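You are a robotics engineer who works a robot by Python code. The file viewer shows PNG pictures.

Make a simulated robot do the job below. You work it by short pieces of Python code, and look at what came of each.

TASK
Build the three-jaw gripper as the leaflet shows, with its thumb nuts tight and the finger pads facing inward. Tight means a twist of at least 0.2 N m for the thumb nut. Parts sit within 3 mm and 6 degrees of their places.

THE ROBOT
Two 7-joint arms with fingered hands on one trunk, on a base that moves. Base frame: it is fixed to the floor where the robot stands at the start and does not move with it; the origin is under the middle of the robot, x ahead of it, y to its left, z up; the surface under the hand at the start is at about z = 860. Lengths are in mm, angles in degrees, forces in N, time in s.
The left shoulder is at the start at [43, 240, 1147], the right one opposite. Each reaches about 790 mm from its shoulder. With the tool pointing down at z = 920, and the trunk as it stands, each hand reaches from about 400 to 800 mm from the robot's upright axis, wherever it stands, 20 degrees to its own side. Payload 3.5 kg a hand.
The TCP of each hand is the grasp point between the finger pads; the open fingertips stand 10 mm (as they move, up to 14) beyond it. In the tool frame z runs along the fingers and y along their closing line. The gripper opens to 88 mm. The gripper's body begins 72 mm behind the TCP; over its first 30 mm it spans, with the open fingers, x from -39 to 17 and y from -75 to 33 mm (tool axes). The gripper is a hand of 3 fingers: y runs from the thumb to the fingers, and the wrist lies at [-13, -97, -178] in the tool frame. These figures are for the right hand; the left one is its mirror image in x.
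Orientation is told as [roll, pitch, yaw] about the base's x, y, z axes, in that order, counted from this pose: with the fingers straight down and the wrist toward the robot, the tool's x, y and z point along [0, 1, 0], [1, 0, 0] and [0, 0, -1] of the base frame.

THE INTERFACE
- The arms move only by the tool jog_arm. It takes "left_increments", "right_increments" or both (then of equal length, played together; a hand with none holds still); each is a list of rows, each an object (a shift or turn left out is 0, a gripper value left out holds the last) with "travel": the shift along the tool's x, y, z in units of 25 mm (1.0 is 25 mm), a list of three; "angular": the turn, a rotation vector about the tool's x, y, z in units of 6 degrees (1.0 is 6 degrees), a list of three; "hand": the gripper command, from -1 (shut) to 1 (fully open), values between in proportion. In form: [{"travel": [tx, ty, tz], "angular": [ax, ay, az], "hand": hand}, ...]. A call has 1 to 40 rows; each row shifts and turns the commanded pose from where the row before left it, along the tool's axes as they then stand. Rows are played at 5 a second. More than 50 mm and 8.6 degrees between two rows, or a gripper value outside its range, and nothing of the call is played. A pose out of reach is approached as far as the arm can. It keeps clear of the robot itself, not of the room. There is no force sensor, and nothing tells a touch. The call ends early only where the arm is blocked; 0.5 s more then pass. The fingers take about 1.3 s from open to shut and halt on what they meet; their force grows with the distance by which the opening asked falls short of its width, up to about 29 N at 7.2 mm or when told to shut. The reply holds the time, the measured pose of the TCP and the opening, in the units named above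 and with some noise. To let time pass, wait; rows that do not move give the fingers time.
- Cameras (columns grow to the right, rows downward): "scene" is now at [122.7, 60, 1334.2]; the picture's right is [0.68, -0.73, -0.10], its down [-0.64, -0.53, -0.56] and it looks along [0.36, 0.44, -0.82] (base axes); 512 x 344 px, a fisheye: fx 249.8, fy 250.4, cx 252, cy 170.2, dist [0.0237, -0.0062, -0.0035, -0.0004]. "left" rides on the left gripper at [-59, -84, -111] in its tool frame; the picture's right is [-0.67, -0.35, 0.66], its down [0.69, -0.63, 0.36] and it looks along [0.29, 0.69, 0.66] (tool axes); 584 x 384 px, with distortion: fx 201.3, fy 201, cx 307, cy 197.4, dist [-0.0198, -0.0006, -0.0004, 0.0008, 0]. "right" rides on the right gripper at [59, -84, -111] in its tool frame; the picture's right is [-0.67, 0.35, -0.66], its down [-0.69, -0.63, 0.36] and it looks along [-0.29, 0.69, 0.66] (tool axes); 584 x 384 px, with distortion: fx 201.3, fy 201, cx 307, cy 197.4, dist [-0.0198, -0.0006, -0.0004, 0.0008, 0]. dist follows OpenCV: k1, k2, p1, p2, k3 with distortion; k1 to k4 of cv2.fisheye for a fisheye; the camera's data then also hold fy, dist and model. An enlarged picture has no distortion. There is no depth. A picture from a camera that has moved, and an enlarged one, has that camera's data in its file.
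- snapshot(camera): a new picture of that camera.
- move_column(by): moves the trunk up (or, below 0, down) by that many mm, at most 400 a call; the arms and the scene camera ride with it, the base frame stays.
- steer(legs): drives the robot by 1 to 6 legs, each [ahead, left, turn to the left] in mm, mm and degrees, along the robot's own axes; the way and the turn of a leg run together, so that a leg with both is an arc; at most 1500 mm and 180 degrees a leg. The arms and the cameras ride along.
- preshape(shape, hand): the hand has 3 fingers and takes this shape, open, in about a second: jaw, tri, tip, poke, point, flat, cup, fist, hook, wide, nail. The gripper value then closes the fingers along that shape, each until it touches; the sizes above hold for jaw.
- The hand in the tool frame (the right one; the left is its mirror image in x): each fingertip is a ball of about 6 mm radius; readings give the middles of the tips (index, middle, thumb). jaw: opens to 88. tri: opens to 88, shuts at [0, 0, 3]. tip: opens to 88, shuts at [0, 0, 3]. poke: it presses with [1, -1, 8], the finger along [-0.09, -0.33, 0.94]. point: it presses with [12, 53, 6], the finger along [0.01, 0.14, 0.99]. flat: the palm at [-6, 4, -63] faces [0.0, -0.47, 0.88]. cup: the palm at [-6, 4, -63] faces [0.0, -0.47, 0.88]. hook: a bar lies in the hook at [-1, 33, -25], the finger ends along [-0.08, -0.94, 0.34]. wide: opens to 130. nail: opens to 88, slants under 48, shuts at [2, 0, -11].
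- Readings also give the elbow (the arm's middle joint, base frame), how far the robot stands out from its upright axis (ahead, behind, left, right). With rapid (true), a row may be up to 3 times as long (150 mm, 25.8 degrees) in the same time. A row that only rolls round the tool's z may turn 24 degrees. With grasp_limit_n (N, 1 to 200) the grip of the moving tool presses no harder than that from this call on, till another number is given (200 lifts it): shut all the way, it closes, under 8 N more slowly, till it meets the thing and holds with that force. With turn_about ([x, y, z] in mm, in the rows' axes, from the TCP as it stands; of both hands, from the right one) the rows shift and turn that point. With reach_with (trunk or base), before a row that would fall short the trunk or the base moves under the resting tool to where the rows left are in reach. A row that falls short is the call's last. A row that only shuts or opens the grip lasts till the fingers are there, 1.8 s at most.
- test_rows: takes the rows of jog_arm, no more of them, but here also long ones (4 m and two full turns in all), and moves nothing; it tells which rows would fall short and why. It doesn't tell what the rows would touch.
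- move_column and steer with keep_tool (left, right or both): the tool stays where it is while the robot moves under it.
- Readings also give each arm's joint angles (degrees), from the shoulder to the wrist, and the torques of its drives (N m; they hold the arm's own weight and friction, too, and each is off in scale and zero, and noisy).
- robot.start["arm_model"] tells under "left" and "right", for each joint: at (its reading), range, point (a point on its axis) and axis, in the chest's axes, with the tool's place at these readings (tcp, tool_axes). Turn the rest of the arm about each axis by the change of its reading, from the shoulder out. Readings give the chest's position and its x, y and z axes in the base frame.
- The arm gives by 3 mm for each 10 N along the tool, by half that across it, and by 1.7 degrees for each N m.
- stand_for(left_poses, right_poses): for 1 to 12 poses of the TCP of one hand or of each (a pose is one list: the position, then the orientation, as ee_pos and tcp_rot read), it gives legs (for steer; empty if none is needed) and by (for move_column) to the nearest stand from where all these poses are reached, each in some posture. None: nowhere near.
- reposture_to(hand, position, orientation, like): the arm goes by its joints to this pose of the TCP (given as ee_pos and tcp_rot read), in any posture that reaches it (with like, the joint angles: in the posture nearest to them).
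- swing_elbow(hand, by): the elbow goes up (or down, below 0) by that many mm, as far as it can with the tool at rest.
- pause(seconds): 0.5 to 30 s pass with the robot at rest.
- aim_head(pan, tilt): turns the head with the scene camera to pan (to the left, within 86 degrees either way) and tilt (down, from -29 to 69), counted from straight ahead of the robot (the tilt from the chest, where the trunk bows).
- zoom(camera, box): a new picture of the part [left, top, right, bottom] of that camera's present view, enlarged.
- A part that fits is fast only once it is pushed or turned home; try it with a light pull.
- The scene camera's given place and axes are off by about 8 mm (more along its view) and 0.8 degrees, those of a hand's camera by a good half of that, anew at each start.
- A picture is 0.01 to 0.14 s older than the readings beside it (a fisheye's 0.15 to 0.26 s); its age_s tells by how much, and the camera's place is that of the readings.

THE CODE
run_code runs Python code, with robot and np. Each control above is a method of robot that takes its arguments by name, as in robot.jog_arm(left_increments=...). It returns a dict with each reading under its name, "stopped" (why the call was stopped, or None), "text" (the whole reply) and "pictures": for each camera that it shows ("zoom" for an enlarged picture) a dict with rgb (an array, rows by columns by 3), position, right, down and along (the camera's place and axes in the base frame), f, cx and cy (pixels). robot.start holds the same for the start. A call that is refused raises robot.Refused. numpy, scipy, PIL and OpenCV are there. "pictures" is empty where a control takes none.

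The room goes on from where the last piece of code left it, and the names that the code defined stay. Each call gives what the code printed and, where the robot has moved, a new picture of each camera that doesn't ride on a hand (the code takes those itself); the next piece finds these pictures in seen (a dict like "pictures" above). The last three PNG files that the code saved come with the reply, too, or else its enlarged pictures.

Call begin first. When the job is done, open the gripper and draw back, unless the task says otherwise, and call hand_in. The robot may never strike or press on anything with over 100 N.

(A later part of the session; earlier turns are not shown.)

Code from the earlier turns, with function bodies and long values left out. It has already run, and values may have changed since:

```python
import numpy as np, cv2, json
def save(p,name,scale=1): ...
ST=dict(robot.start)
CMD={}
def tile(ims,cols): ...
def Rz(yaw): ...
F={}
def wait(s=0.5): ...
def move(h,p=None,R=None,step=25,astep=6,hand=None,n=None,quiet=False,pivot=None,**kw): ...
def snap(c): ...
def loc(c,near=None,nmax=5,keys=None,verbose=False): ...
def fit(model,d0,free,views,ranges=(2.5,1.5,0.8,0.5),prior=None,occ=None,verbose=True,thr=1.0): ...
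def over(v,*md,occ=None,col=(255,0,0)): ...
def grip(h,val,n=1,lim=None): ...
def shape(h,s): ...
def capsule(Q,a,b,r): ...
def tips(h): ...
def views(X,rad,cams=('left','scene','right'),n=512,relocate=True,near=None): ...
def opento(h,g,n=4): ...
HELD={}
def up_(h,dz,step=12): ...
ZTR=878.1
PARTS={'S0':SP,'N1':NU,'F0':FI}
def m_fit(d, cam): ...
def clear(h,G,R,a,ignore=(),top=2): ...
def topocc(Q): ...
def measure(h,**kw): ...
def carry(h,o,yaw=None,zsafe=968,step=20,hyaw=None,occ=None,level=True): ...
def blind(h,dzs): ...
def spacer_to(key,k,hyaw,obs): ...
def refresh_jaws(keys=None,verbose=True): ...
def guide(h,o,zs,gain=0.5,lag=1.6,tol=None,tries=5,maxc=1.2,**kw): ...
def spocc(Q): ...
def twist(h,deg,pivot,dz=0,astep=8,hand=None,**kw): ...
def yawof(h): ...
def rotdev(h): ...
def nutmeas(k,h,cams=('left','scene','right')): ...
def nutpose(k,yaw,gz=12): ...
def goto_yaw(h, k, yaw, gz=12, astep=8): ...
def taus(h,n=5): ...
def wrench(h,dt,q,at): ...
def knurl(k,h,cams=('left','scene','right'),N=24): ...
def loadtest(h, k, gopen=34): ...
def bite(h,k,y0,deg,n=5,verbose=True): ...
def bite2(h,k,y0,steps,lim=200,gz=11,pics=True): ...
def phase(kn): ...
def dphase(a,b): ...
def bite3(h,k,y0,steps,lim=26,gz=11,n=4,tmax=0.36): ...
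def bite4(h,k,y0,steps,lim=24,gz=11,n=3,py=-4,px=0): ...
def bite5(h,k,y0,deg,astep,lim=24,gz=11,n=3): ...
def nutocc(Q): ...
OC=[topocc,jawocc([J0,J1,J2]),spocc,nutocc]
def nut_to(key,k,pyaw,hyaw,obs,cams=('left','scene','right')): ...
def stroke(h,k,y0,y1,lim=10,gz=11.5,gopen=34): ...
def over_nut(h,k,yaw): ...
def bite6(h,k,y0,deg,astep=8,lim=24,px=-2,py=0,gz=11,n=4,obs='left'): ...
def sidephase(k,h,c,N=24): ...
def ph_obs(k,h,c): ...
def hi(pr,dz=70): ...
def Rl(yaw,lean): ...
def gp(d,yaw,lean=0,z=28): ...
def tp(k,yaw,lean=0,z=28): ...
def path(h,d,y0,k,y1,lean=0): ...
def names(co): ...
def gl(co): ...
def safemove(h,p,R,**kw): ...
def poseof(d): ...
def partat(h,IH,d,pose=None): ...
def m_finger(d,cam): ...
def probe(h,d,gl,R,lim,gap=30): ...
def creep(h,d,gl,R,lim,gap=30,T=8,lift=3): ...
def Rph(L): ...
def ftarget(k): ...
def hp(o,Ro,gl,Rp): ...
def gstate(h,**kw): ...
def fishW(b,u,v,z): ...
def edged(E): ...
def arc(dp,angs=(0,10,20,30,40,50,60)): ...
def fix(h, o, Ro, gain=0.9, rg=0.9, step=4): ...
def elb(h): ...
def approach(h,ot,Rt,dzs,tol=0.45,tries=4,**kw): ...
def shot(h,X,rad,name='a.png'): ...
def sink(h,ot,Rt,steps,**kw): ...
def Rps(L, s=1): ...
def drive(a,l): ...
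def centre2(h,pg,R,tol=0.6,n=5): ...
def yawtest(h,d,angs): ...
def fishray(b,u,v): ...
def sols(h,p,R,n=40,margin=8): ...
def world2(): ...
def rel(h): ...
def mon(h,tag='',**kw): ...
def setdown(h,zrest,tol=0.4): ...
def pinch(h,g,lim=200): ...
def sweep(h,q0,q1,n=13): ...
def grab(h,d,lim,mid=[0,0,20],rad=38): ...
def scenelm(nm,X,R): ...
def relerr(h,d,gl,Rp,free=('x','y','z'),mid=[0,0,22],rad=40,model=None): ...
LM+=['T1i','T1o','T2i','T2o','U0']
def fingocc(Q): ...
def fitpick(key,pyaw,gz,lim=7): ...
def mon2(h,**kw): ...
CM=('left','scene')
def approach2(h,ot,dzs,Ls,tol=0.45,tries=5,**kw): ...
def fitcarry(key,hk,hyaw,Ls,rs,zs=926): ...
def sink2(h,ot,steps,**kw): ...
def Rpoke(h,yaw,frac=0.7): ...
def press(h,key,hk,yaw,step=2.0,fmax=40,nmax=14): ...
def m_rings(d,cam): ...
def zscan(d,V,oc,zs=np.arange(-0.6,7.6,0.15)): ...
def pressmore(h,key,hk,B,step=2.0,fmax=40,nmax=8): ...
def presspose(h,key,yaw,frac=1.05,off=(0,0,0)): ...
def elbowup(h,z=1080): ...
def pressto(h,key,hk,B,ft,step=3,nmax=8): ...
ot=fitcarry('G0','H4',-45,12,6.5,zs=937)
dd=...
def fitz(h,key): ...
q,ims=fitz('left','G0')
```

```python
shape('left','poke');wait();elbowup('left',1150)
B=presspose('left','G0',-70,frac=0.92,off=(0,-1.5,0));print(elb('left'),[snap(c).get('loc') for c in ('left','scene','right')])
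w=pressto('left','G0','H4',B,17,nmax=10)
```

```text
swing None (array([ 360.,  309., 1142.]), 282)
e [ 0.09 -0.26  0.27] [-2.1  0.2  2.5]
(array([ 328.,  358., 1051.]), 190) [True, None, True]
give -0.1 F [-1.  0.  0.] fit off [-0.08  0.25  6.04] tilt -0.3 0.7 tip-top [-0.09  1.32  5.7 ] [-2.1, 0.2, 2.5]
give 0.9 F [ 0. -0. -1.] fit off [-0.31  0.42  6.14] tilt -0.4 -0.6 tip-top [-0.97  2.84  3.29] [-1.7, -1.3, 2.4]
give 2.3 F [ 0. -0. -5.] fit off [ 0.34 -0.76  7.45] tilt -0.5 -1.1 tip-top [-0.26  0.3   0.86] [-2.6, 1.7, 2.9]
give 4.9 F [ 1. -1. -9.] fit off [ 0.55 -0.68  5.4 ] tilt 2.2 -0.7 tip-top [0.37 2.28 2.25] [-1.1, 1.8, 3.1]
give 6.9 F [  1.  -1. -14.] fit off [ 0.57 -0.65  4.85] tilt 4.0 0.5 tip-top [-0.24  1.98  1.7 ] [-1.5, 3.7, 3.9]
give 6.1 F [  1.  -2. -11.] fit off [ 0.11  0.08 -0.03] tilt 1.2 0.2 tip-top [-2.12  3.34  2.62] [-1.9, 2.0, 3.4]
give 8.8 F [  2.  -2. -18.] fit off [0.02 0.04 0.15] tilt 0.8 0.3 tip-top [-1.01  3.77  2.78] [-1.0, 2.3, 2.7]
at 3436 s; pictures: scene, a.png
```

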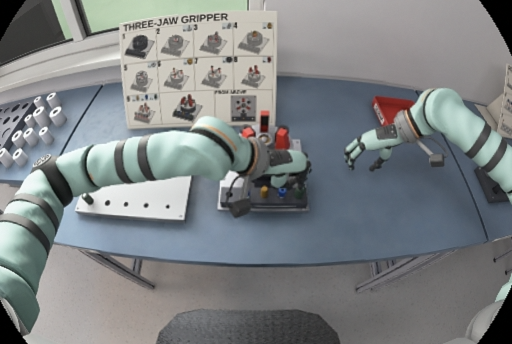

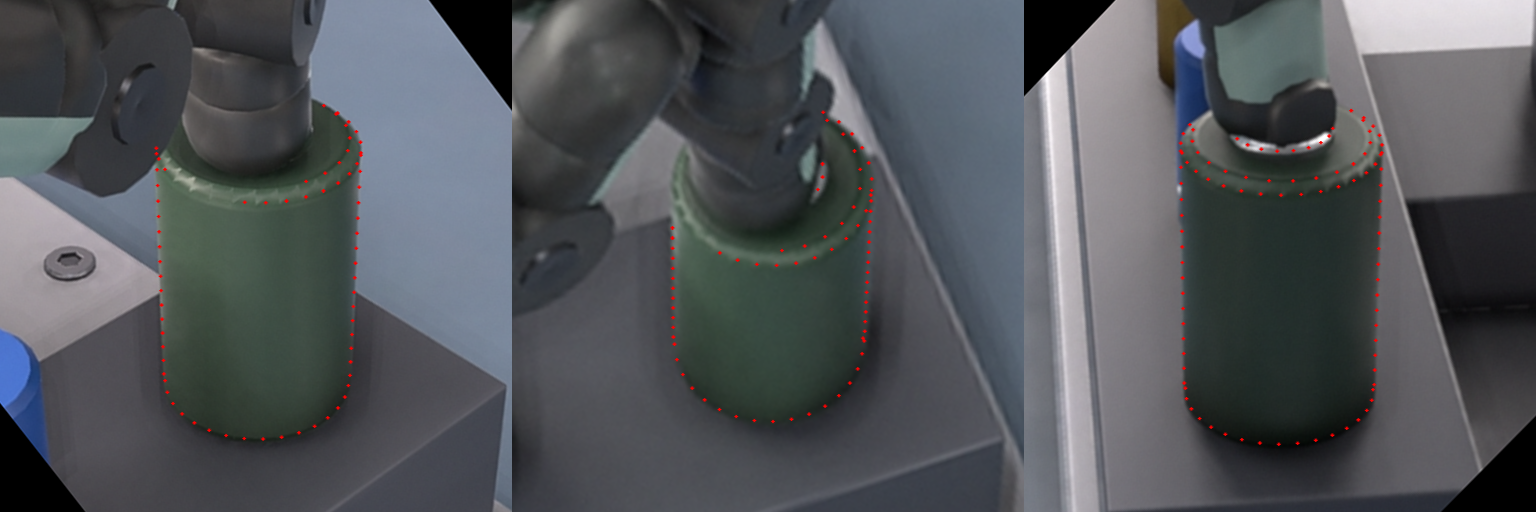

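```python
up_('left',16,step=3);up_('left',45,step=10);wait();q,ims=fitz('left','G0');print('seated',poseof(q)[0]-F['H4'],q['rx'],q['ry']);save(tile(ims,3),'b.png')
safemove('left',(390,200,1000),Rz(-35),quiet=True);shape('left','tri');safemove('left',(385,390,990),Rz(-20),quiet=True);elbowup('left',1170)
safemove('right',(360,-165,965),Rz(58),quiet=True);print(elb('right'))
loc('scene',np.array([380,150,878.]),nmax=6,verbose=True)
for nm,X,R_ in (('VY',(373.8,194.3,ZTR),4.9),('VB',(374.9,244.4,ZTR),6.3)):
    if scenelm(nm,np.array(X),R_): print(nm,F[nm]);LM.append(nm)
loc('right',F['H0'],nmax=6,verbose=True)
dd=fitpick('G1',-20,17)
up_('left',6,step=2);mon2('left',cams=CM);up_('left',12,step=3);dd=mon2('left',cams=CM)
print(clear('left',F['H0']+[0,0,17],Rz(-18),19,ignore=('G1','manifold','bench'),top=3))
ot=fitcarry('G1','H0',-18,12,6.5,zs=922)
print([snap(c).get('loc') for c in ('left','scene','right')])
ok=approach2('left',ot,[19,14.3],12,tol=0.55,occ=OC);print(ok,elb('left'))
shot('left',ot+[0,0,12],26)
```

```text
seated [-0.15  0.15  0.12] 0.22982046779125265 0.39592519312132746
(array([ 160., -495., 1161.]), 315)
loc scene [-0.41  0.5   0.05] ['Tfr', 'H0', 'Pl', 'Tbr', 'U0', 'T1o'] res [0.19 0.   0.03 0.07 0.06 0.09]
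   VY scene [-0.01  0.01  0.  ] 4.76 0.73
VY [373.9 194.4 878.1]
   VB scene [-0.01  0.01  0.  ] 6.16 0.77
VB [374.83 244.44 878.1 ]
loc right [ 0.1  -0.   -1.21] ['H0', 'Pl', 'Tfr', 'VY', 'Tbr', 'VB'] res [0.06 0.18 0.11 0.16 0.01 0.26]
{'x': 377.16, 'y': 394.24} inliers [(110, 125), (64, 125)]
{'x': 377.17, 'y': 394.56} inliers [(68, 117), (99, 125)]
grasp err [-0.15 -0.06 -0.12] tries 4 bias [ 0.97  0.95 -0.42]
gap 13.8 tips [[-7.0, 11.2, 3.1], [6.6, 10.7, 3.5], [0.1, -15.3, 2.5]]
(array([  75.,  552., 1239.]), 428)
part [376.24 394.17 879.08] tilt -0.5 -1.9 yaw 0.0 inh [-0.62  0.13 18.8 ] hand-cmd [ 0.98  0.89 -0.08] [(79, 102), (89, 109), (19, 37)] gap 13.6
o [375.63 394.08 884.85] tilt 0.2 -2.0 gap 13.5 [[-6.6, 11.2, 3.6], [6.6, 10.7, 3.5], [0.1, -15.3, 2.5]] inh [-0.37  0.36 19.04] [0.8, 0.9]
o [376.6  394.76 897.18] tilt -1.0 -2.0 gap 12.5 [[-6.6, 11.2, 3.6], [6.2, 10.1, 2.7], [-1.4, -14.7, 2.9]] inh [-1.08 -0.65 18.68] [0.8, 0.9]
[('B1', 13.5), ('cover', 18.7), ('FJ1', 29.5)]
(array([ 326.,  390., 1123.]), 263)
o [396.01  62.22 921.12] tilt 0.8 2.5 gap 14.3 [[-8.2, 10.3, 3.4], [8.0, 9.7, 3.1], [-0.6, -15.6, 2.7]] inh [-1.2  -1.27 18.22] [0.8, 0.7, 0.9]
[True, True, True]
dz 19 err [-0.17  1.21  0.83] tilt 0.9 1.7 inh [-0.45 -0.05 19.95] gap 14.3 [0.9, 0.5, 0.7]
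dz 14.3 err [ 0.98  0.89 -0.14] tilt 0.1 0.8 inh [-0.74 -0.51 19.38] gap 13.5 [0.9, 0.5, 0.8]
dz 14.3 err [-0.57 -0.47 -0.35] tilt -0.9 0.2 inh [-0.83 -0.76 18.77] gap 13.3 [0.8, 0.6, 0.7]
dz 14.3 err [-0.7  -0.58 -0.32] tilt -1.1 0.4 inh [-0.9  -0.81 18.75] gap 13.3 [0.7, 0.6, 0.8]
dz 14.3 err [-0.02 -0.29 -0.42] tilt -0.1 -1.0 inh [-0.85 -0.72 19.08] gap 12.3 [0.9, 0.7, 0.8]
True (array([ 327.,  394., 1114.]), 254)
at 3476 s; pictures: scene, b.png, a.png
```

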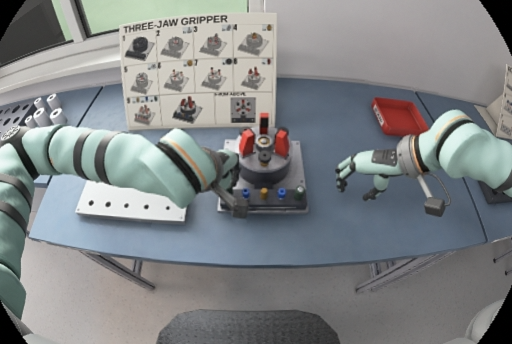

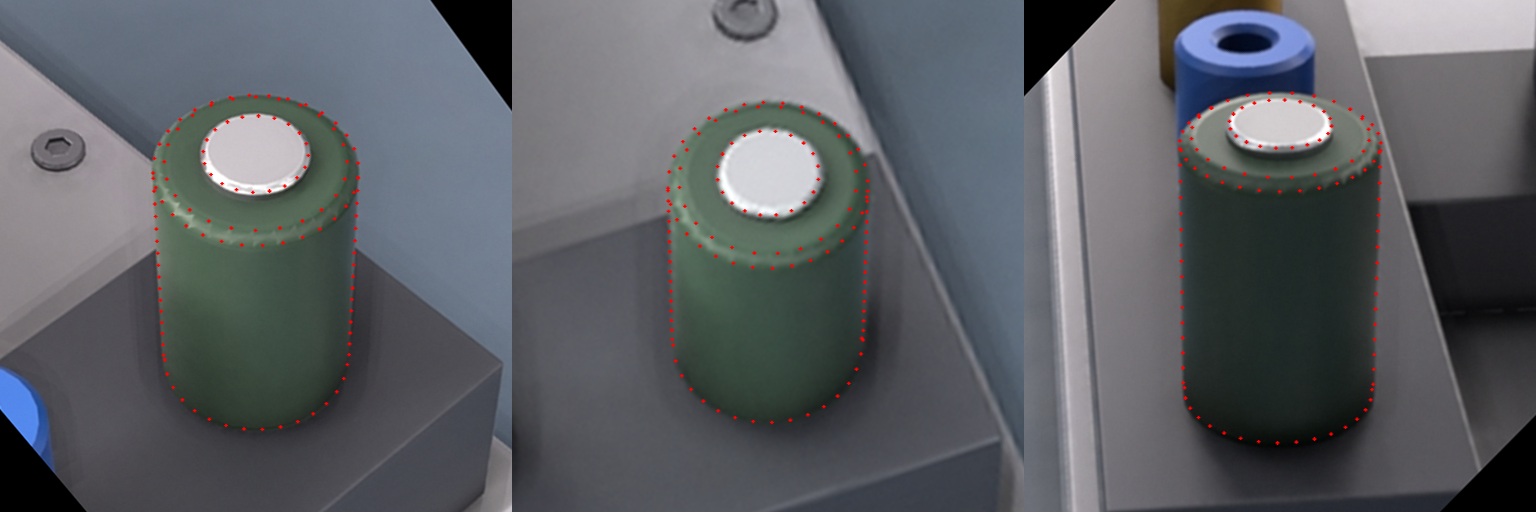

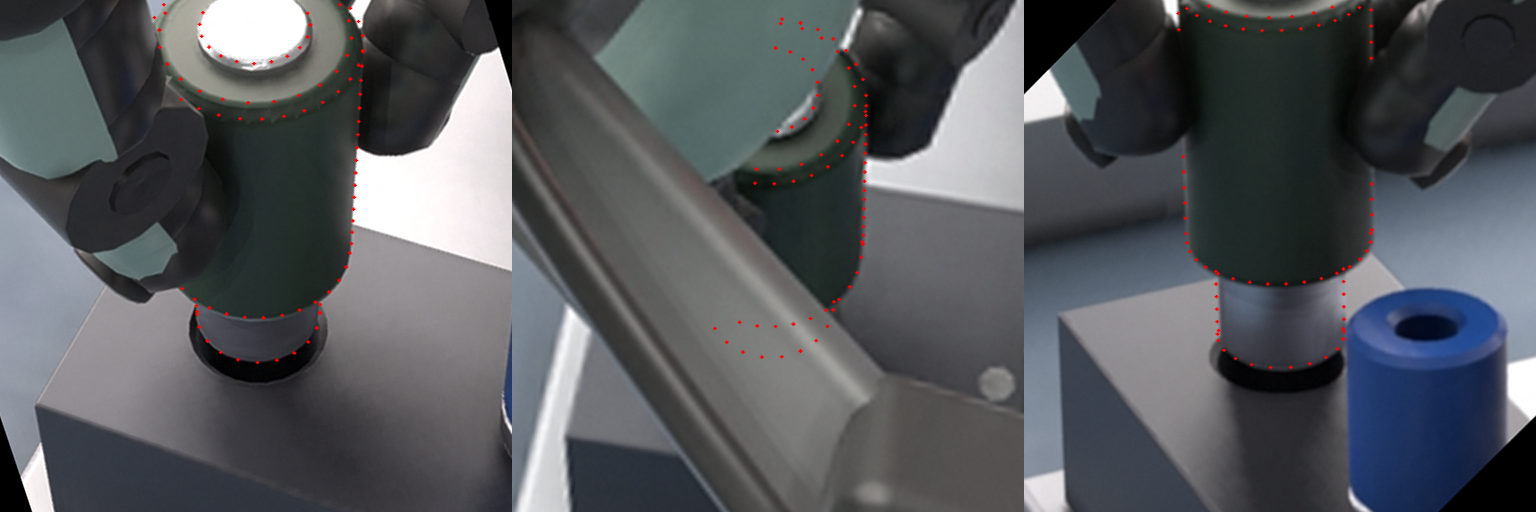

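```python
import inspect
print(ot, HELD['left']['d'])
r=sink2('left',ot,[4.5,2.5,2.0],occ=OC)
print(HELD['left']['d']['z']-ot[2])
```

```text
[395.32  63.74 894.14] {'z': 908.0141529622389, 'Ls': 12, 'rs': 6.5, 'x': 395.0999512630171, 'y': 63.483089858902396, 'R': 9.395862528714572, 'h1': 28.223373639597277, 'rt': 8.338181328289924, 'H': 29.066007884797514, 'rk': 4.776992319677801, 'Hk': 30.15498180159283, '_inl': [(99, 115), (52, 77), (103, 127)], 'rx': -0.13510518547516823, 'ry': -0.9813513345803727, 'yaw': np.float64(1.8021235968094123)}
down 4.5 went 3.9 off [-0.48 -0.17  9.97] tilt -0.6 -1.4 inh [-0.73  0.01 19.5 ] gap 12.3 [0.8, 0.6, 0.8]
down 2.5 went 1.1 off [-0.   -0.54  8.92] tilt 0.5 0.4 inh [-0.79 -0.69 18.5 ] gap 12.9 [0.8, 0.7, 0.8]
down 2.0 went 0.8 off [ 0.01 -0.35  8.1 ] tilt 0.3 0.7 inh [-0.9  -0.65 18.22] gap 12.9 [0.8, 0.6, 0.8]
8.095097885216319
at 3480 s; pictures: scene, 25200_zoom.png, 25203_zoom.png, 25206_zoom.png
```

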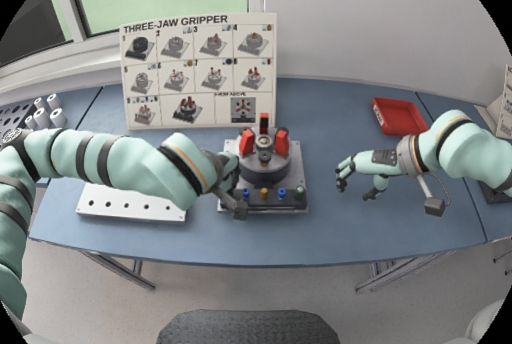

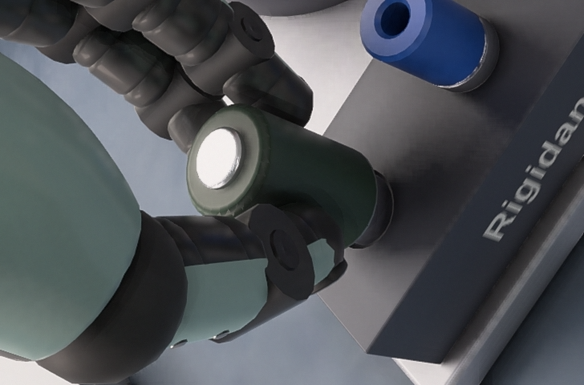

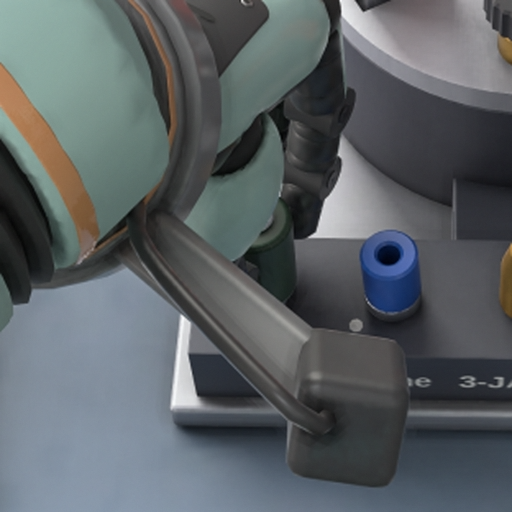

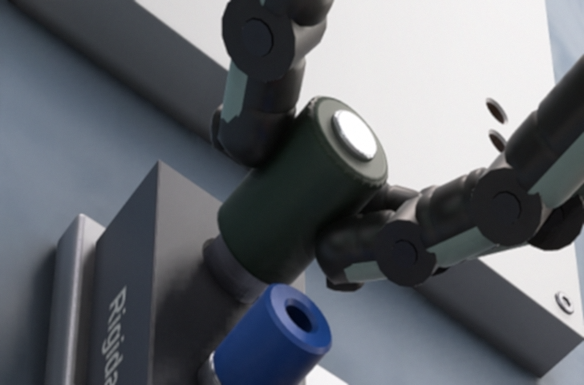

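```python
grip('left',-1,lim=12)
r=sink2('left',ot,[2.5,2.0],occ=OC)
print(HELD['left']['d']['z']-ot[2])
```

```text
down 2.5 went 2.4 off [-0.07 -0.74  5.74] tilt 0.7 0.9 inh [-0.7  -0.89 18.  ] gap 12.4 [0.8, 0.7, 0.8]
down 2.0 went 0.7 off [0.16 0.34 5.09] tilt -1.2 0.6 inh [-1.02 -0.06 18.65] gap 12.4 [0.8, 0.6, 0.8]
5.089978534076408
at 3483 s; pictures: scene, 25265_zoom.png, 25266_zoom.png, 25268_zoom.png
```

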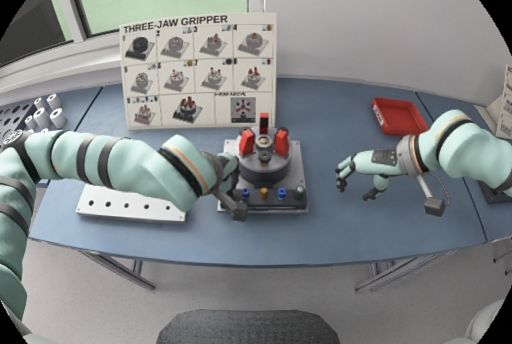

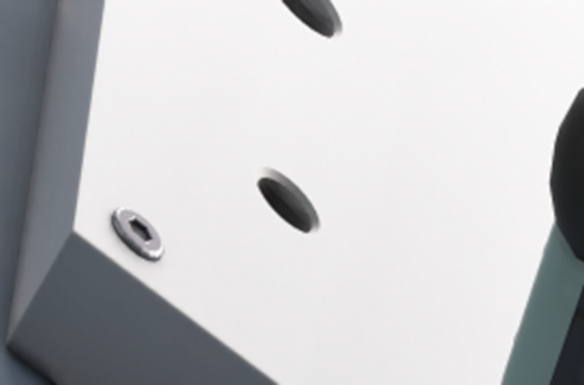

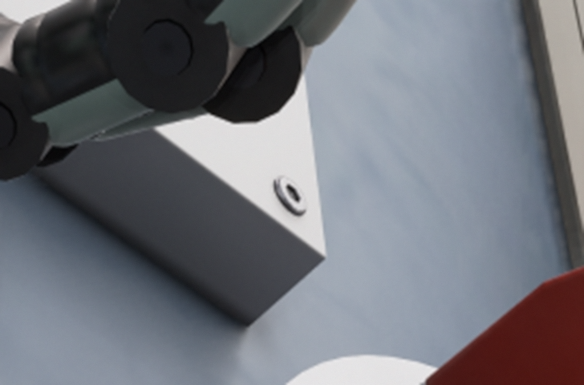

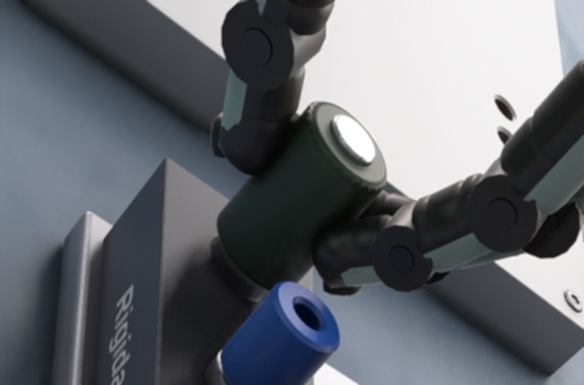

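```python
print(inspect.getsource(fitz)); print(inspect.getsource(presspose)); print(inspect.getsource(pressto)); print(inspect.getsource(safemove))
up_('left',1,step=1.5);opento('left',29,n=3);wait();up_('left',45,step=6)
PARTS['G1']=dict(HELD['left']['d'],Ls=0,x=ot[0],y=ot[1],z=ot[2]+5.2,rx=0,ry=0)
print(CMD['left'], elb('left'))
save(tile([shot('right',ot+np.array([0,0,15]),50),shot('left',ot+np.array([0,0,15]),50)]),'a.png')
```

```text
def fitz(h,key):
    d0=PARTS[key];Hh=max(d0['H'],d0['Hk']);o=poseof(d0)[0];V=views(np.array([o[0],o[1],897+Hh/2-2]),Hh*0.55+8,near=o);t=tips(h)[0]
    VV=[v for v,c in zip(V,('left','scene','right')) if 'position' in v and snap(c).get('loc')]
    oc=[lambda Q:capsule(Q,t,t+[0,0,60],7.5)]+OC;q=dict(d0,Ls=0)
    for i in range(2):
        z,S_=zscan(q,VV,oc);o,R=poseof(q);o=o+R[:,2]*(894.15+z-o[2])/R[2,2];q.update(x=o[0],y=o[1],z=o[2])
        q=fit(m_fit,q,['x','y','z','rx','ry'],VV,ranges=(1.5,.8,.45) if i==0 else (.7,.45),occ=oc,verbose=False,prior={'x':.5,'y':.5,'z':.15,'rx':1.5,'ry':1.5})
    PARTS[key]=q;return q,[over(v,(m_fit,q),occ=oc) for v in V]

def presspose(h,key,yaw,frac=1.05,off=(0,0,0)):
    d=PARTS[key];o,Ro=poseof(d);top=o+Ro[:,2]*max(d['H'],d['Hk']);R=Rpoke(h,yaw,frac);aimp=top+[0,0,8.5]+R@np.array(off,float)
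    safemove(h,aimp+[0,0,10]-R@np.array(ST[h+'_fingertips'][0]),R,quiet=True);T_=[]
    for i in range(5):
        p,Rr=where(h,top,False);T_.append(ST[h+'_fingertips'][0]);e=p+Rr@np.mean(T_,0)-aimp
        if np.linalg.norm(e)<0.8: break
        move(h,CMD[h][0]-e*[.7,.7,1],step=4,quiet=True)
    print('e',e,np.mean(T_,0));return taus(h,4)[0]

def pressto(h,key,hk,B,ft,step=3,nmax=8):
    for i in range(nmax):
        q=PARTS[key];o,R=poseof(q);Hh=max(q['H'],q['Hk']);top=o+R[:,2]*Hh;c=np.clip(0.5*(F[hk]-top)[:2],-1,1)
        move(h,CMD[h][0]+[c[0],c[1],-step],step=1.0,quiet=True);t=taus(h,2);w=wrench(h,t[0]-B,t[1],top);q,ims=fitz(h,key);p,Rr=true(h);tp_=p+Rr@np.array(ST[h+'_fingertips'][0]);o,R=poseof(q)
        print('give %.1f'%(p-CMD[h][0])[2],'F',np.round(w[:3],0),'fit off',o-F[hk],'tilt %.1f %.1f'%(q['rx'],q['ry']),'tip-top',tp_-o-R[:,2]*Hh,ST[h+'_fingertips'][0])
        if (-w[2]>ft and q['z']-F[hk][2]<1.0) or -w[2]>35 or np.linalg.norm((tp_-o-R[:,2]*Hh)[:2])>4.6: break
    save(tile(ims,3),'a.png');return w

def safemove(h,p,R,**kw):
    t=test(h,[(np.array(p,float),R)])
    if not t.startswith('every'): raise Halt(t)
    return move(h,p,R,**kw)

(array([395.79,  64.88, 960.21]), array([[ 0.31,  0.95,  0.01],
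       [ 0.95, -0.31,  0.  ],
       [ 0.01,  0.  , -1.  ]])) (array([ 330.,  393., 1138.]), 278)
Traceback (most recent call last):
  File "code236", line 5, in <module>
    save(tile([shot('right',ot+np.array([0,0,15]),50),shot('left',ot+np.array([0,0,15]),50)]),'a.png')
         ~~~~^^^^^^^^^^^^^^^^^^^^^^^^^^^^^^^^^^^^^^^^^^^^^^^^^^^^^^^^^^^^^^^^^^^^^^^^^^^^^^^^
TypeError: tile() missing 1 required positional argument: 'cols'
at 3487 s; pictures: scene, a.png
```

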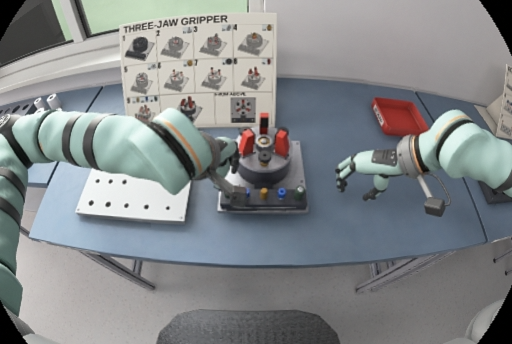

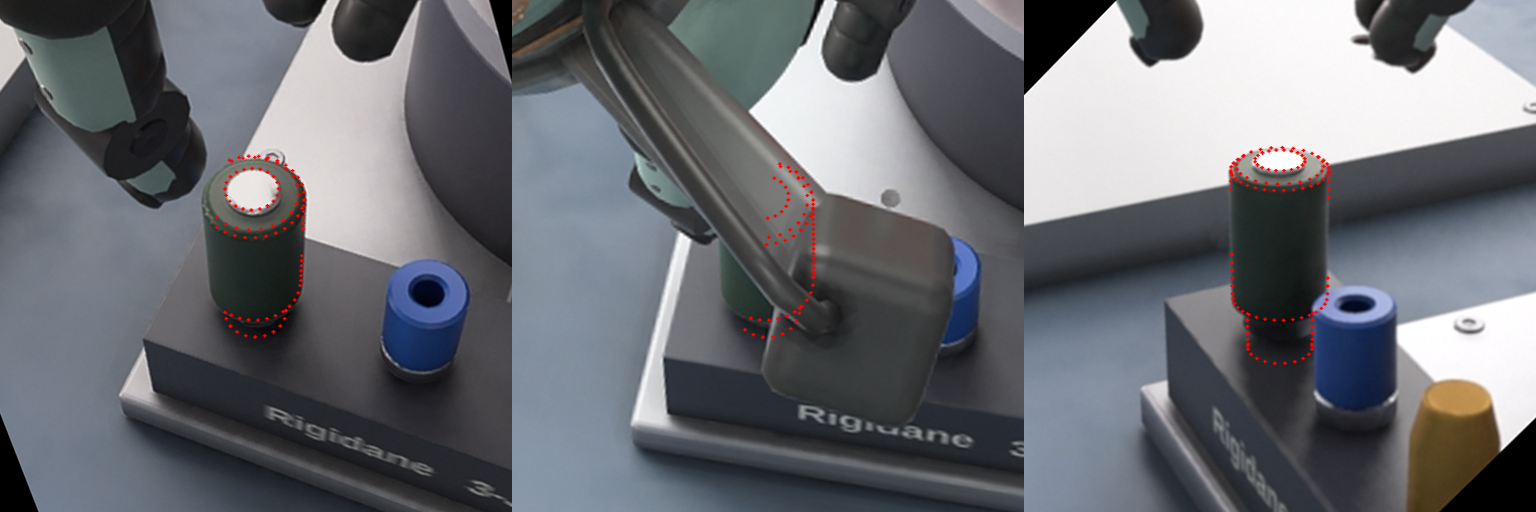

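```python
safemove('left',CMD['left'][0]+[0,0,15],Rz(-65),quiet=True)
q,ims=fitz('left','G1');print(poseof(q)[0]-F['H0'],q['rx'],q['ry'],q['_inl']);save(tile(ims,3),'a.png')
print(elb('left'))
```

```text
[-0.13  0.08  5.13] -0.9822830318886792 0.04749089958242073 [(87, 124), (97, 125), (96, 117)]
(array([ 301.,  439., 1124.]), 264)
at 3489 s; pictures: scene, a.png
```

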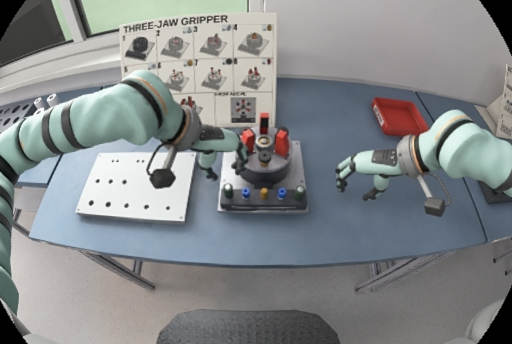

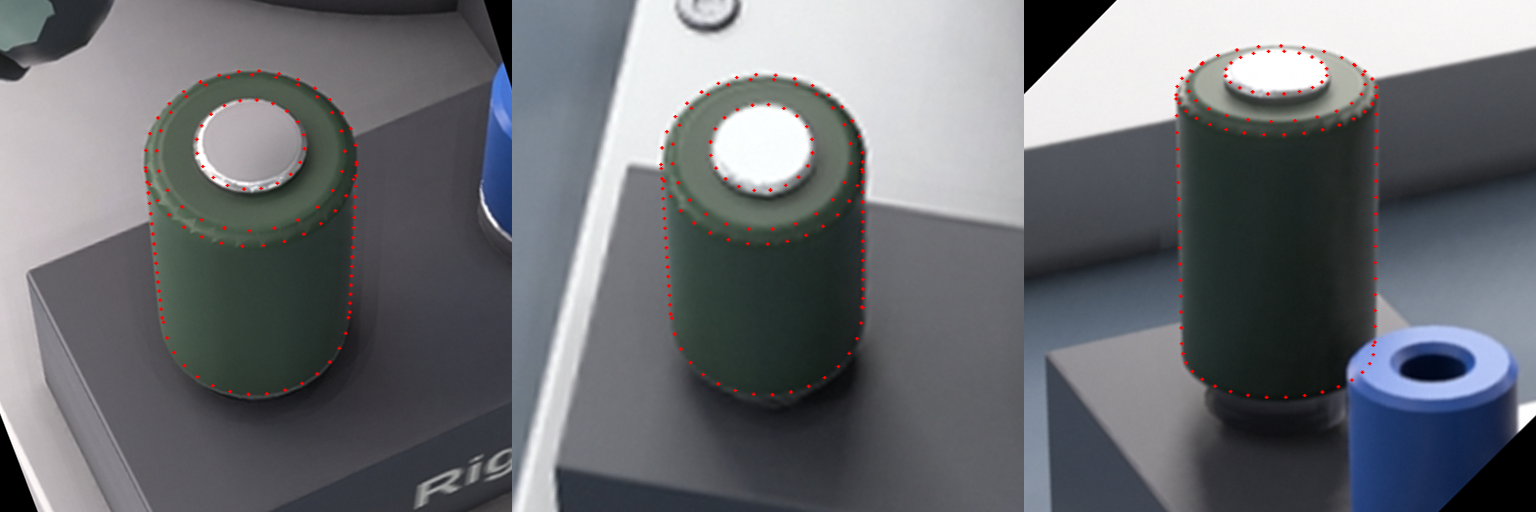

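```python
shape('left','poke');wait();elbowup('left',1150)
B=presspose('left','G1',-70,frac=0.92,off=(0,-1.5,0))
w=pressto('left','G1','H0',B,17,nmax=10)
```

```text
e [ 0.57 -0.49 -0.11] [-2.   0.9  3.4]
give -0.3 F [ 0. -0. -0.] fit off [-0.13 -0.15  4.94] tilt -1.2 -0.1 tip-top [-0.99  0.05  5.87] [-2.0, 0.9, 3.4]
give -0.2 F [ 0. -0. -0.] fit off [-0.32 -0.17  4.9 ] tilt -1.2 0.0 tip-top [-0.81  0.36  3.  ] [-2.0, 0.9, 3.4]
give 2.1 F [ 1. -0. -5.] fit off [ 0.11 -0.27  4.76] tilt 0.0 1.1 tip-top [-1.48  2.49  2.89] [-2.1, -0.6, 2.5]
give 3.5 F [  1.  -0. -11.] fit off [-0.3  -0.23  3.9 ] tilt -0.1 0.8 tip-top [-1.19  2.93  3.4 ] [-1.5, -0.2, 1.2]
give 3.5 F [-0. -1. -9.] fit off [-0.1  -0.5   1.06] tilt 2.9 0.9 tip-top [-0.64  3.44  2.54] [-0.5, 1.4, 2.5]
give 5.4 F [  1.  -2. -14.] fit off [ 0.02 -0.34  0.27] tilt 2.7 1.4 tip-top [-1.93  2.56  2.35] [-1.9, 2.6, 2.9]
give 8.3 F [  1.  -2. -18.] fit off [-0.04 -0.24  0.05] tilt 1.5 0.9 tip-top [-1.7   2.57  2.43] [-1.9, 2.6, 2.9]
at 3512 s; pictures: scene, a.png
```

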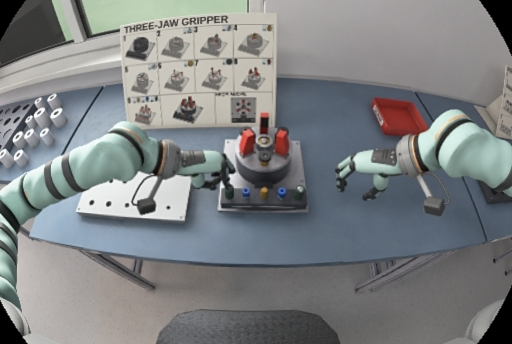

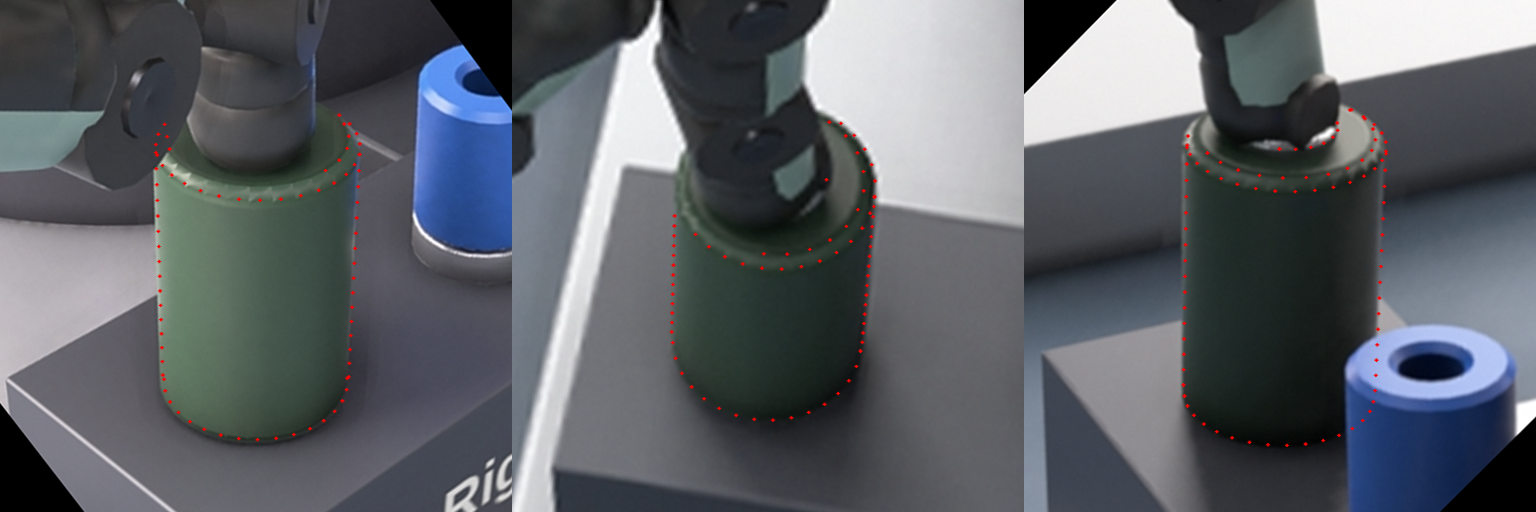

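```python
up_('left',16,step=3);up_('left',45,step=10)
for key,hk in (('G1','H0'),('B1','H1'),('Y','H2'),('B0','H3'),('G0','H4')):
    try:
        q,ims=fitz('left',key);print(key,poseof(q)[0]-F[hk],round(q['rx'],1),round(q['ry'],1),q['_inl'])
    except Exception as e: print(key,'err',e)
import PIL.Image as I
a=robot.zoom(camera='scene',box=[115,8,285,135])['pictures']['zoom']['rgb'];save(a,'a.png')
b=robot.zoom(camera='scene',box=[205,105,325,225])['pictures']['zoom']['rgb'];save(b,'b.png')
```

```text
G1 [-0.15 -0.3   0.29] 0.3 0.5 [(101, 125), (110, 124), (94, 116)]
B1 [-0.18  0.19  0.81] -2.7 -0.8 [(117, 122), (114, 125), (109, 116)]
Y [-0.02  0.04  0.33] 0.2 -0.0 [(80, 85), (77, 84), (80, 85)]
B0 [0.04 0.   0.53] 0.1 -0.2 [(113, 117), (115, 125), (114, 118)]
G0 [-0.06 -0.05  0.27] -0.1 0.4 [(93, 118), (90, 125), (104, 125)]
at 3515 s; pictures: scene, a.png, b.png
```

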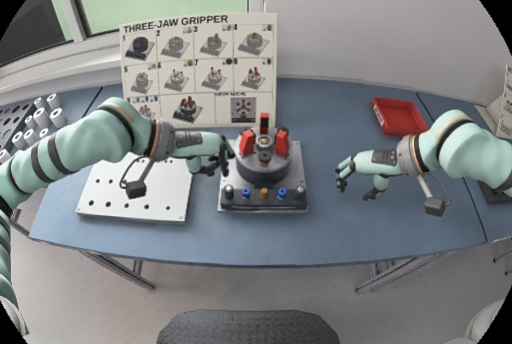

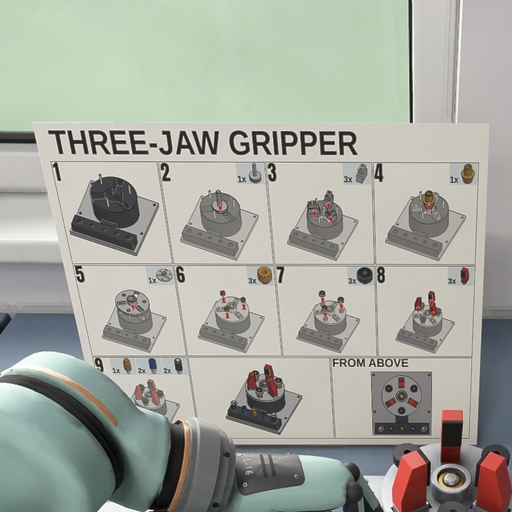

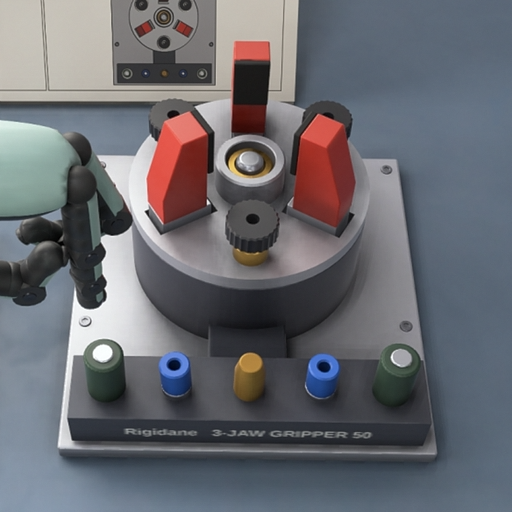

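```python
print(CMD['left'][0],elb('left'))
B=presspose('left','B1',-70,frac=0.92,off=(0,-1.5,0))
save(tile(views(F['H1']+[0,0,25],50),3),'a.png')
print(CMD['left'][0],ST['left_fingertips'])
```

```text
[394.55  69.05 981.22] (array([ 255.,  478., 1081.]), 221)
e [ 0.14 -0.42  0.34] [-2.6  1.3  2.9]
Traceback (most recent call last):
  File "code240", line 3, in <module>
    save(tile(views(F['H1']+[0,0,25],50),3),'a.png')
         ~~~~^^^^^^^^^^^^^^^^^^^^^^^^^^^^^^
  File "code5", line 5, in tile
    h=max(i.shape[0] for i in ims);w=max(i.shape[1] for i in ims)
  File "code5", line 5, in <genexpr>
    h=max(i.shape[0] for i in ims);w=max(i.shape[1] for i in ims)
          ^^^^^^^
AttributeError: 'dict' object has no attribute 'shape'
at 3521 s; pictures: scene, 25712_zoom.png, 25715_zoom.png, 25718_zoom.png
```

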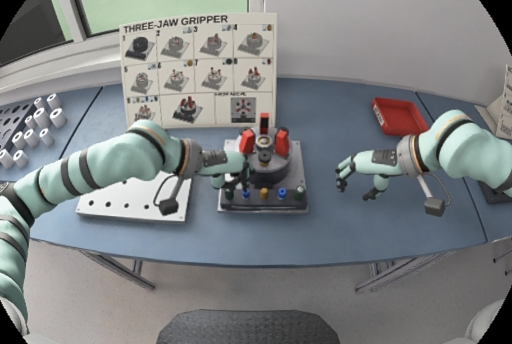

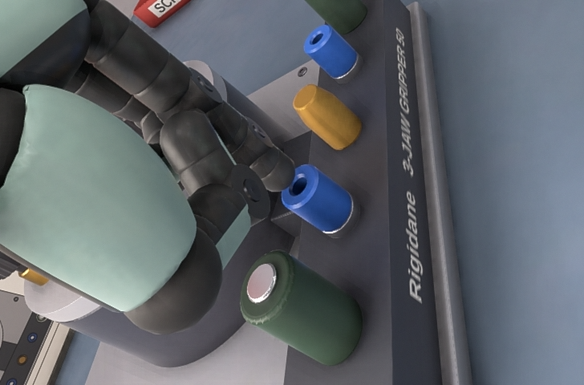

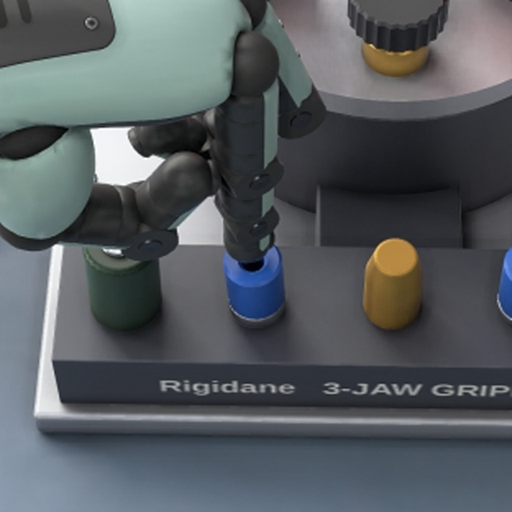

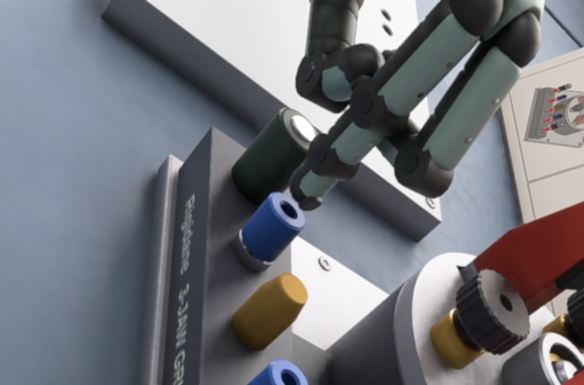

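```python
T=tips('left');print(np.round(T,1));print(PARTS['B1']['H'],PARTS['G1']['Hk'],F['H0'],F['H1'])
V=views(F['H1']+[0,12,30],45)
save(tile([v['rgb'] for v in V],3),'a.png')
```

```text
[[393.7  30.8 925.3]
 [401.4  50.8 962.6]
 [389.2  44.9 959.7]]
21.717563566707597 30.15498180159283 [395.32  63.74 894.14] [394.64  28.68 894.16]
at 3521 s; pictures: a.png
```

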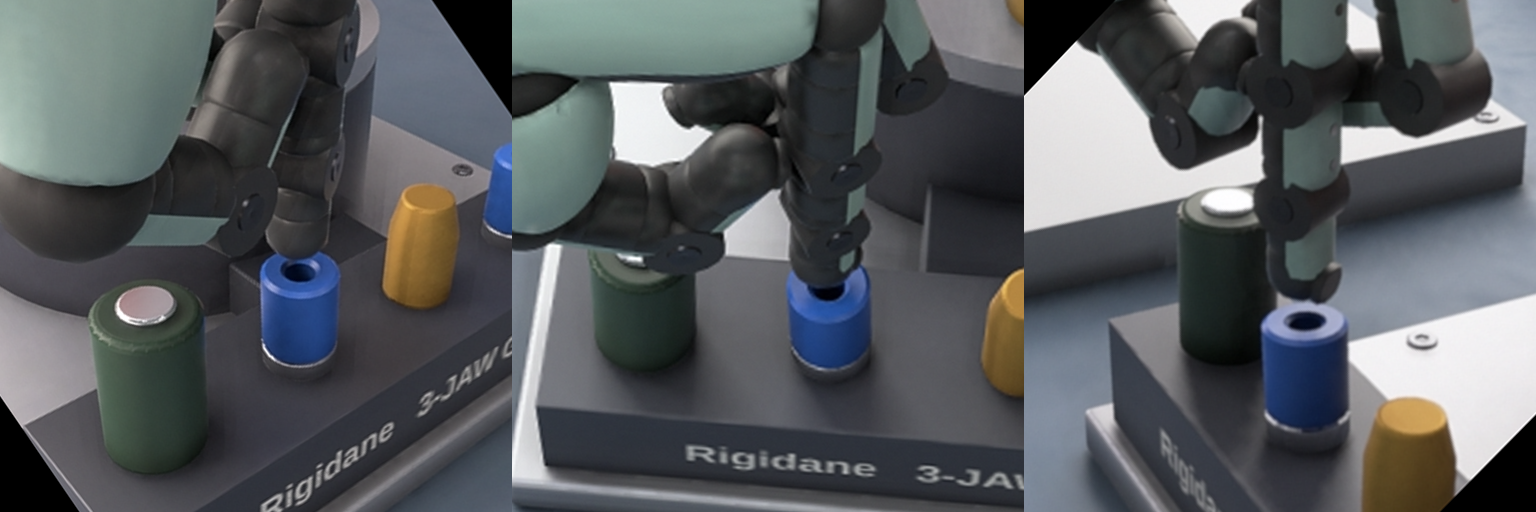

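```python
w=pressto('left','B1','H1',B,17,nmax=8)
up_('left',16,step=3);up_('left',45,step=10)
ims=[]
for key,hk in (('B1','H1'),('B0','H3')):
    q,im=fitz('left',key);ims+=im;print(key,poseof(q)[0]-F[hk],round(q['rx'],1),round(q['ry'],1),q['_inl'])
save(tile(ims,3),'b.png')
```

```text
give -0.9 F [ 0. -0. -1.] fit off [-0.23  0.2   0.46] tilt -3.5 -0.6 tip-top [-0.61 -0.35  5.74] [-2.6, 1.3, 2.9]
give 0.4 F [-0.  0. -3.] fit off [0.02 0.01 0.62] tilt -1.8 -1.1 tip-top [-0.32 -0.1   3.81] [-2.6, 1.3, 2.9]
give 3.5 F [-1.  0. -9.] fit off [-0.   -0.21  0.63] tilt -0.0 -0.9 tip-top [-0.54  0.06  3.93] [-2.6, 1.3, 2.9]
give 5.8 F [ -0.  -0. -12.] fit off [ 0.01 -0.24  0.51] tilt -0.5 -0.5 tip-top [0.03 1.1  2.69] [-1.6, 0.7, 3.3]
give 8.3 F [  2.  -2. -18.] fit off [ 0.   -0.31  0.33] tilt 0.0 -0.1 tip-top [-0.7   1.32  3.17] [-2.3, -0.1, 2.3]
B1 [ 0.24 -0.22  0.22] -0.7 0.1 [(113, 124), (108, 125), (109, 116)]
B0 [ 0.35 -0.28  0.25] -0.7 -0.7 [(102, 118), (115, 125), (93, 118)]
at 3534 s; pictures: scene, a.png, b.png
```

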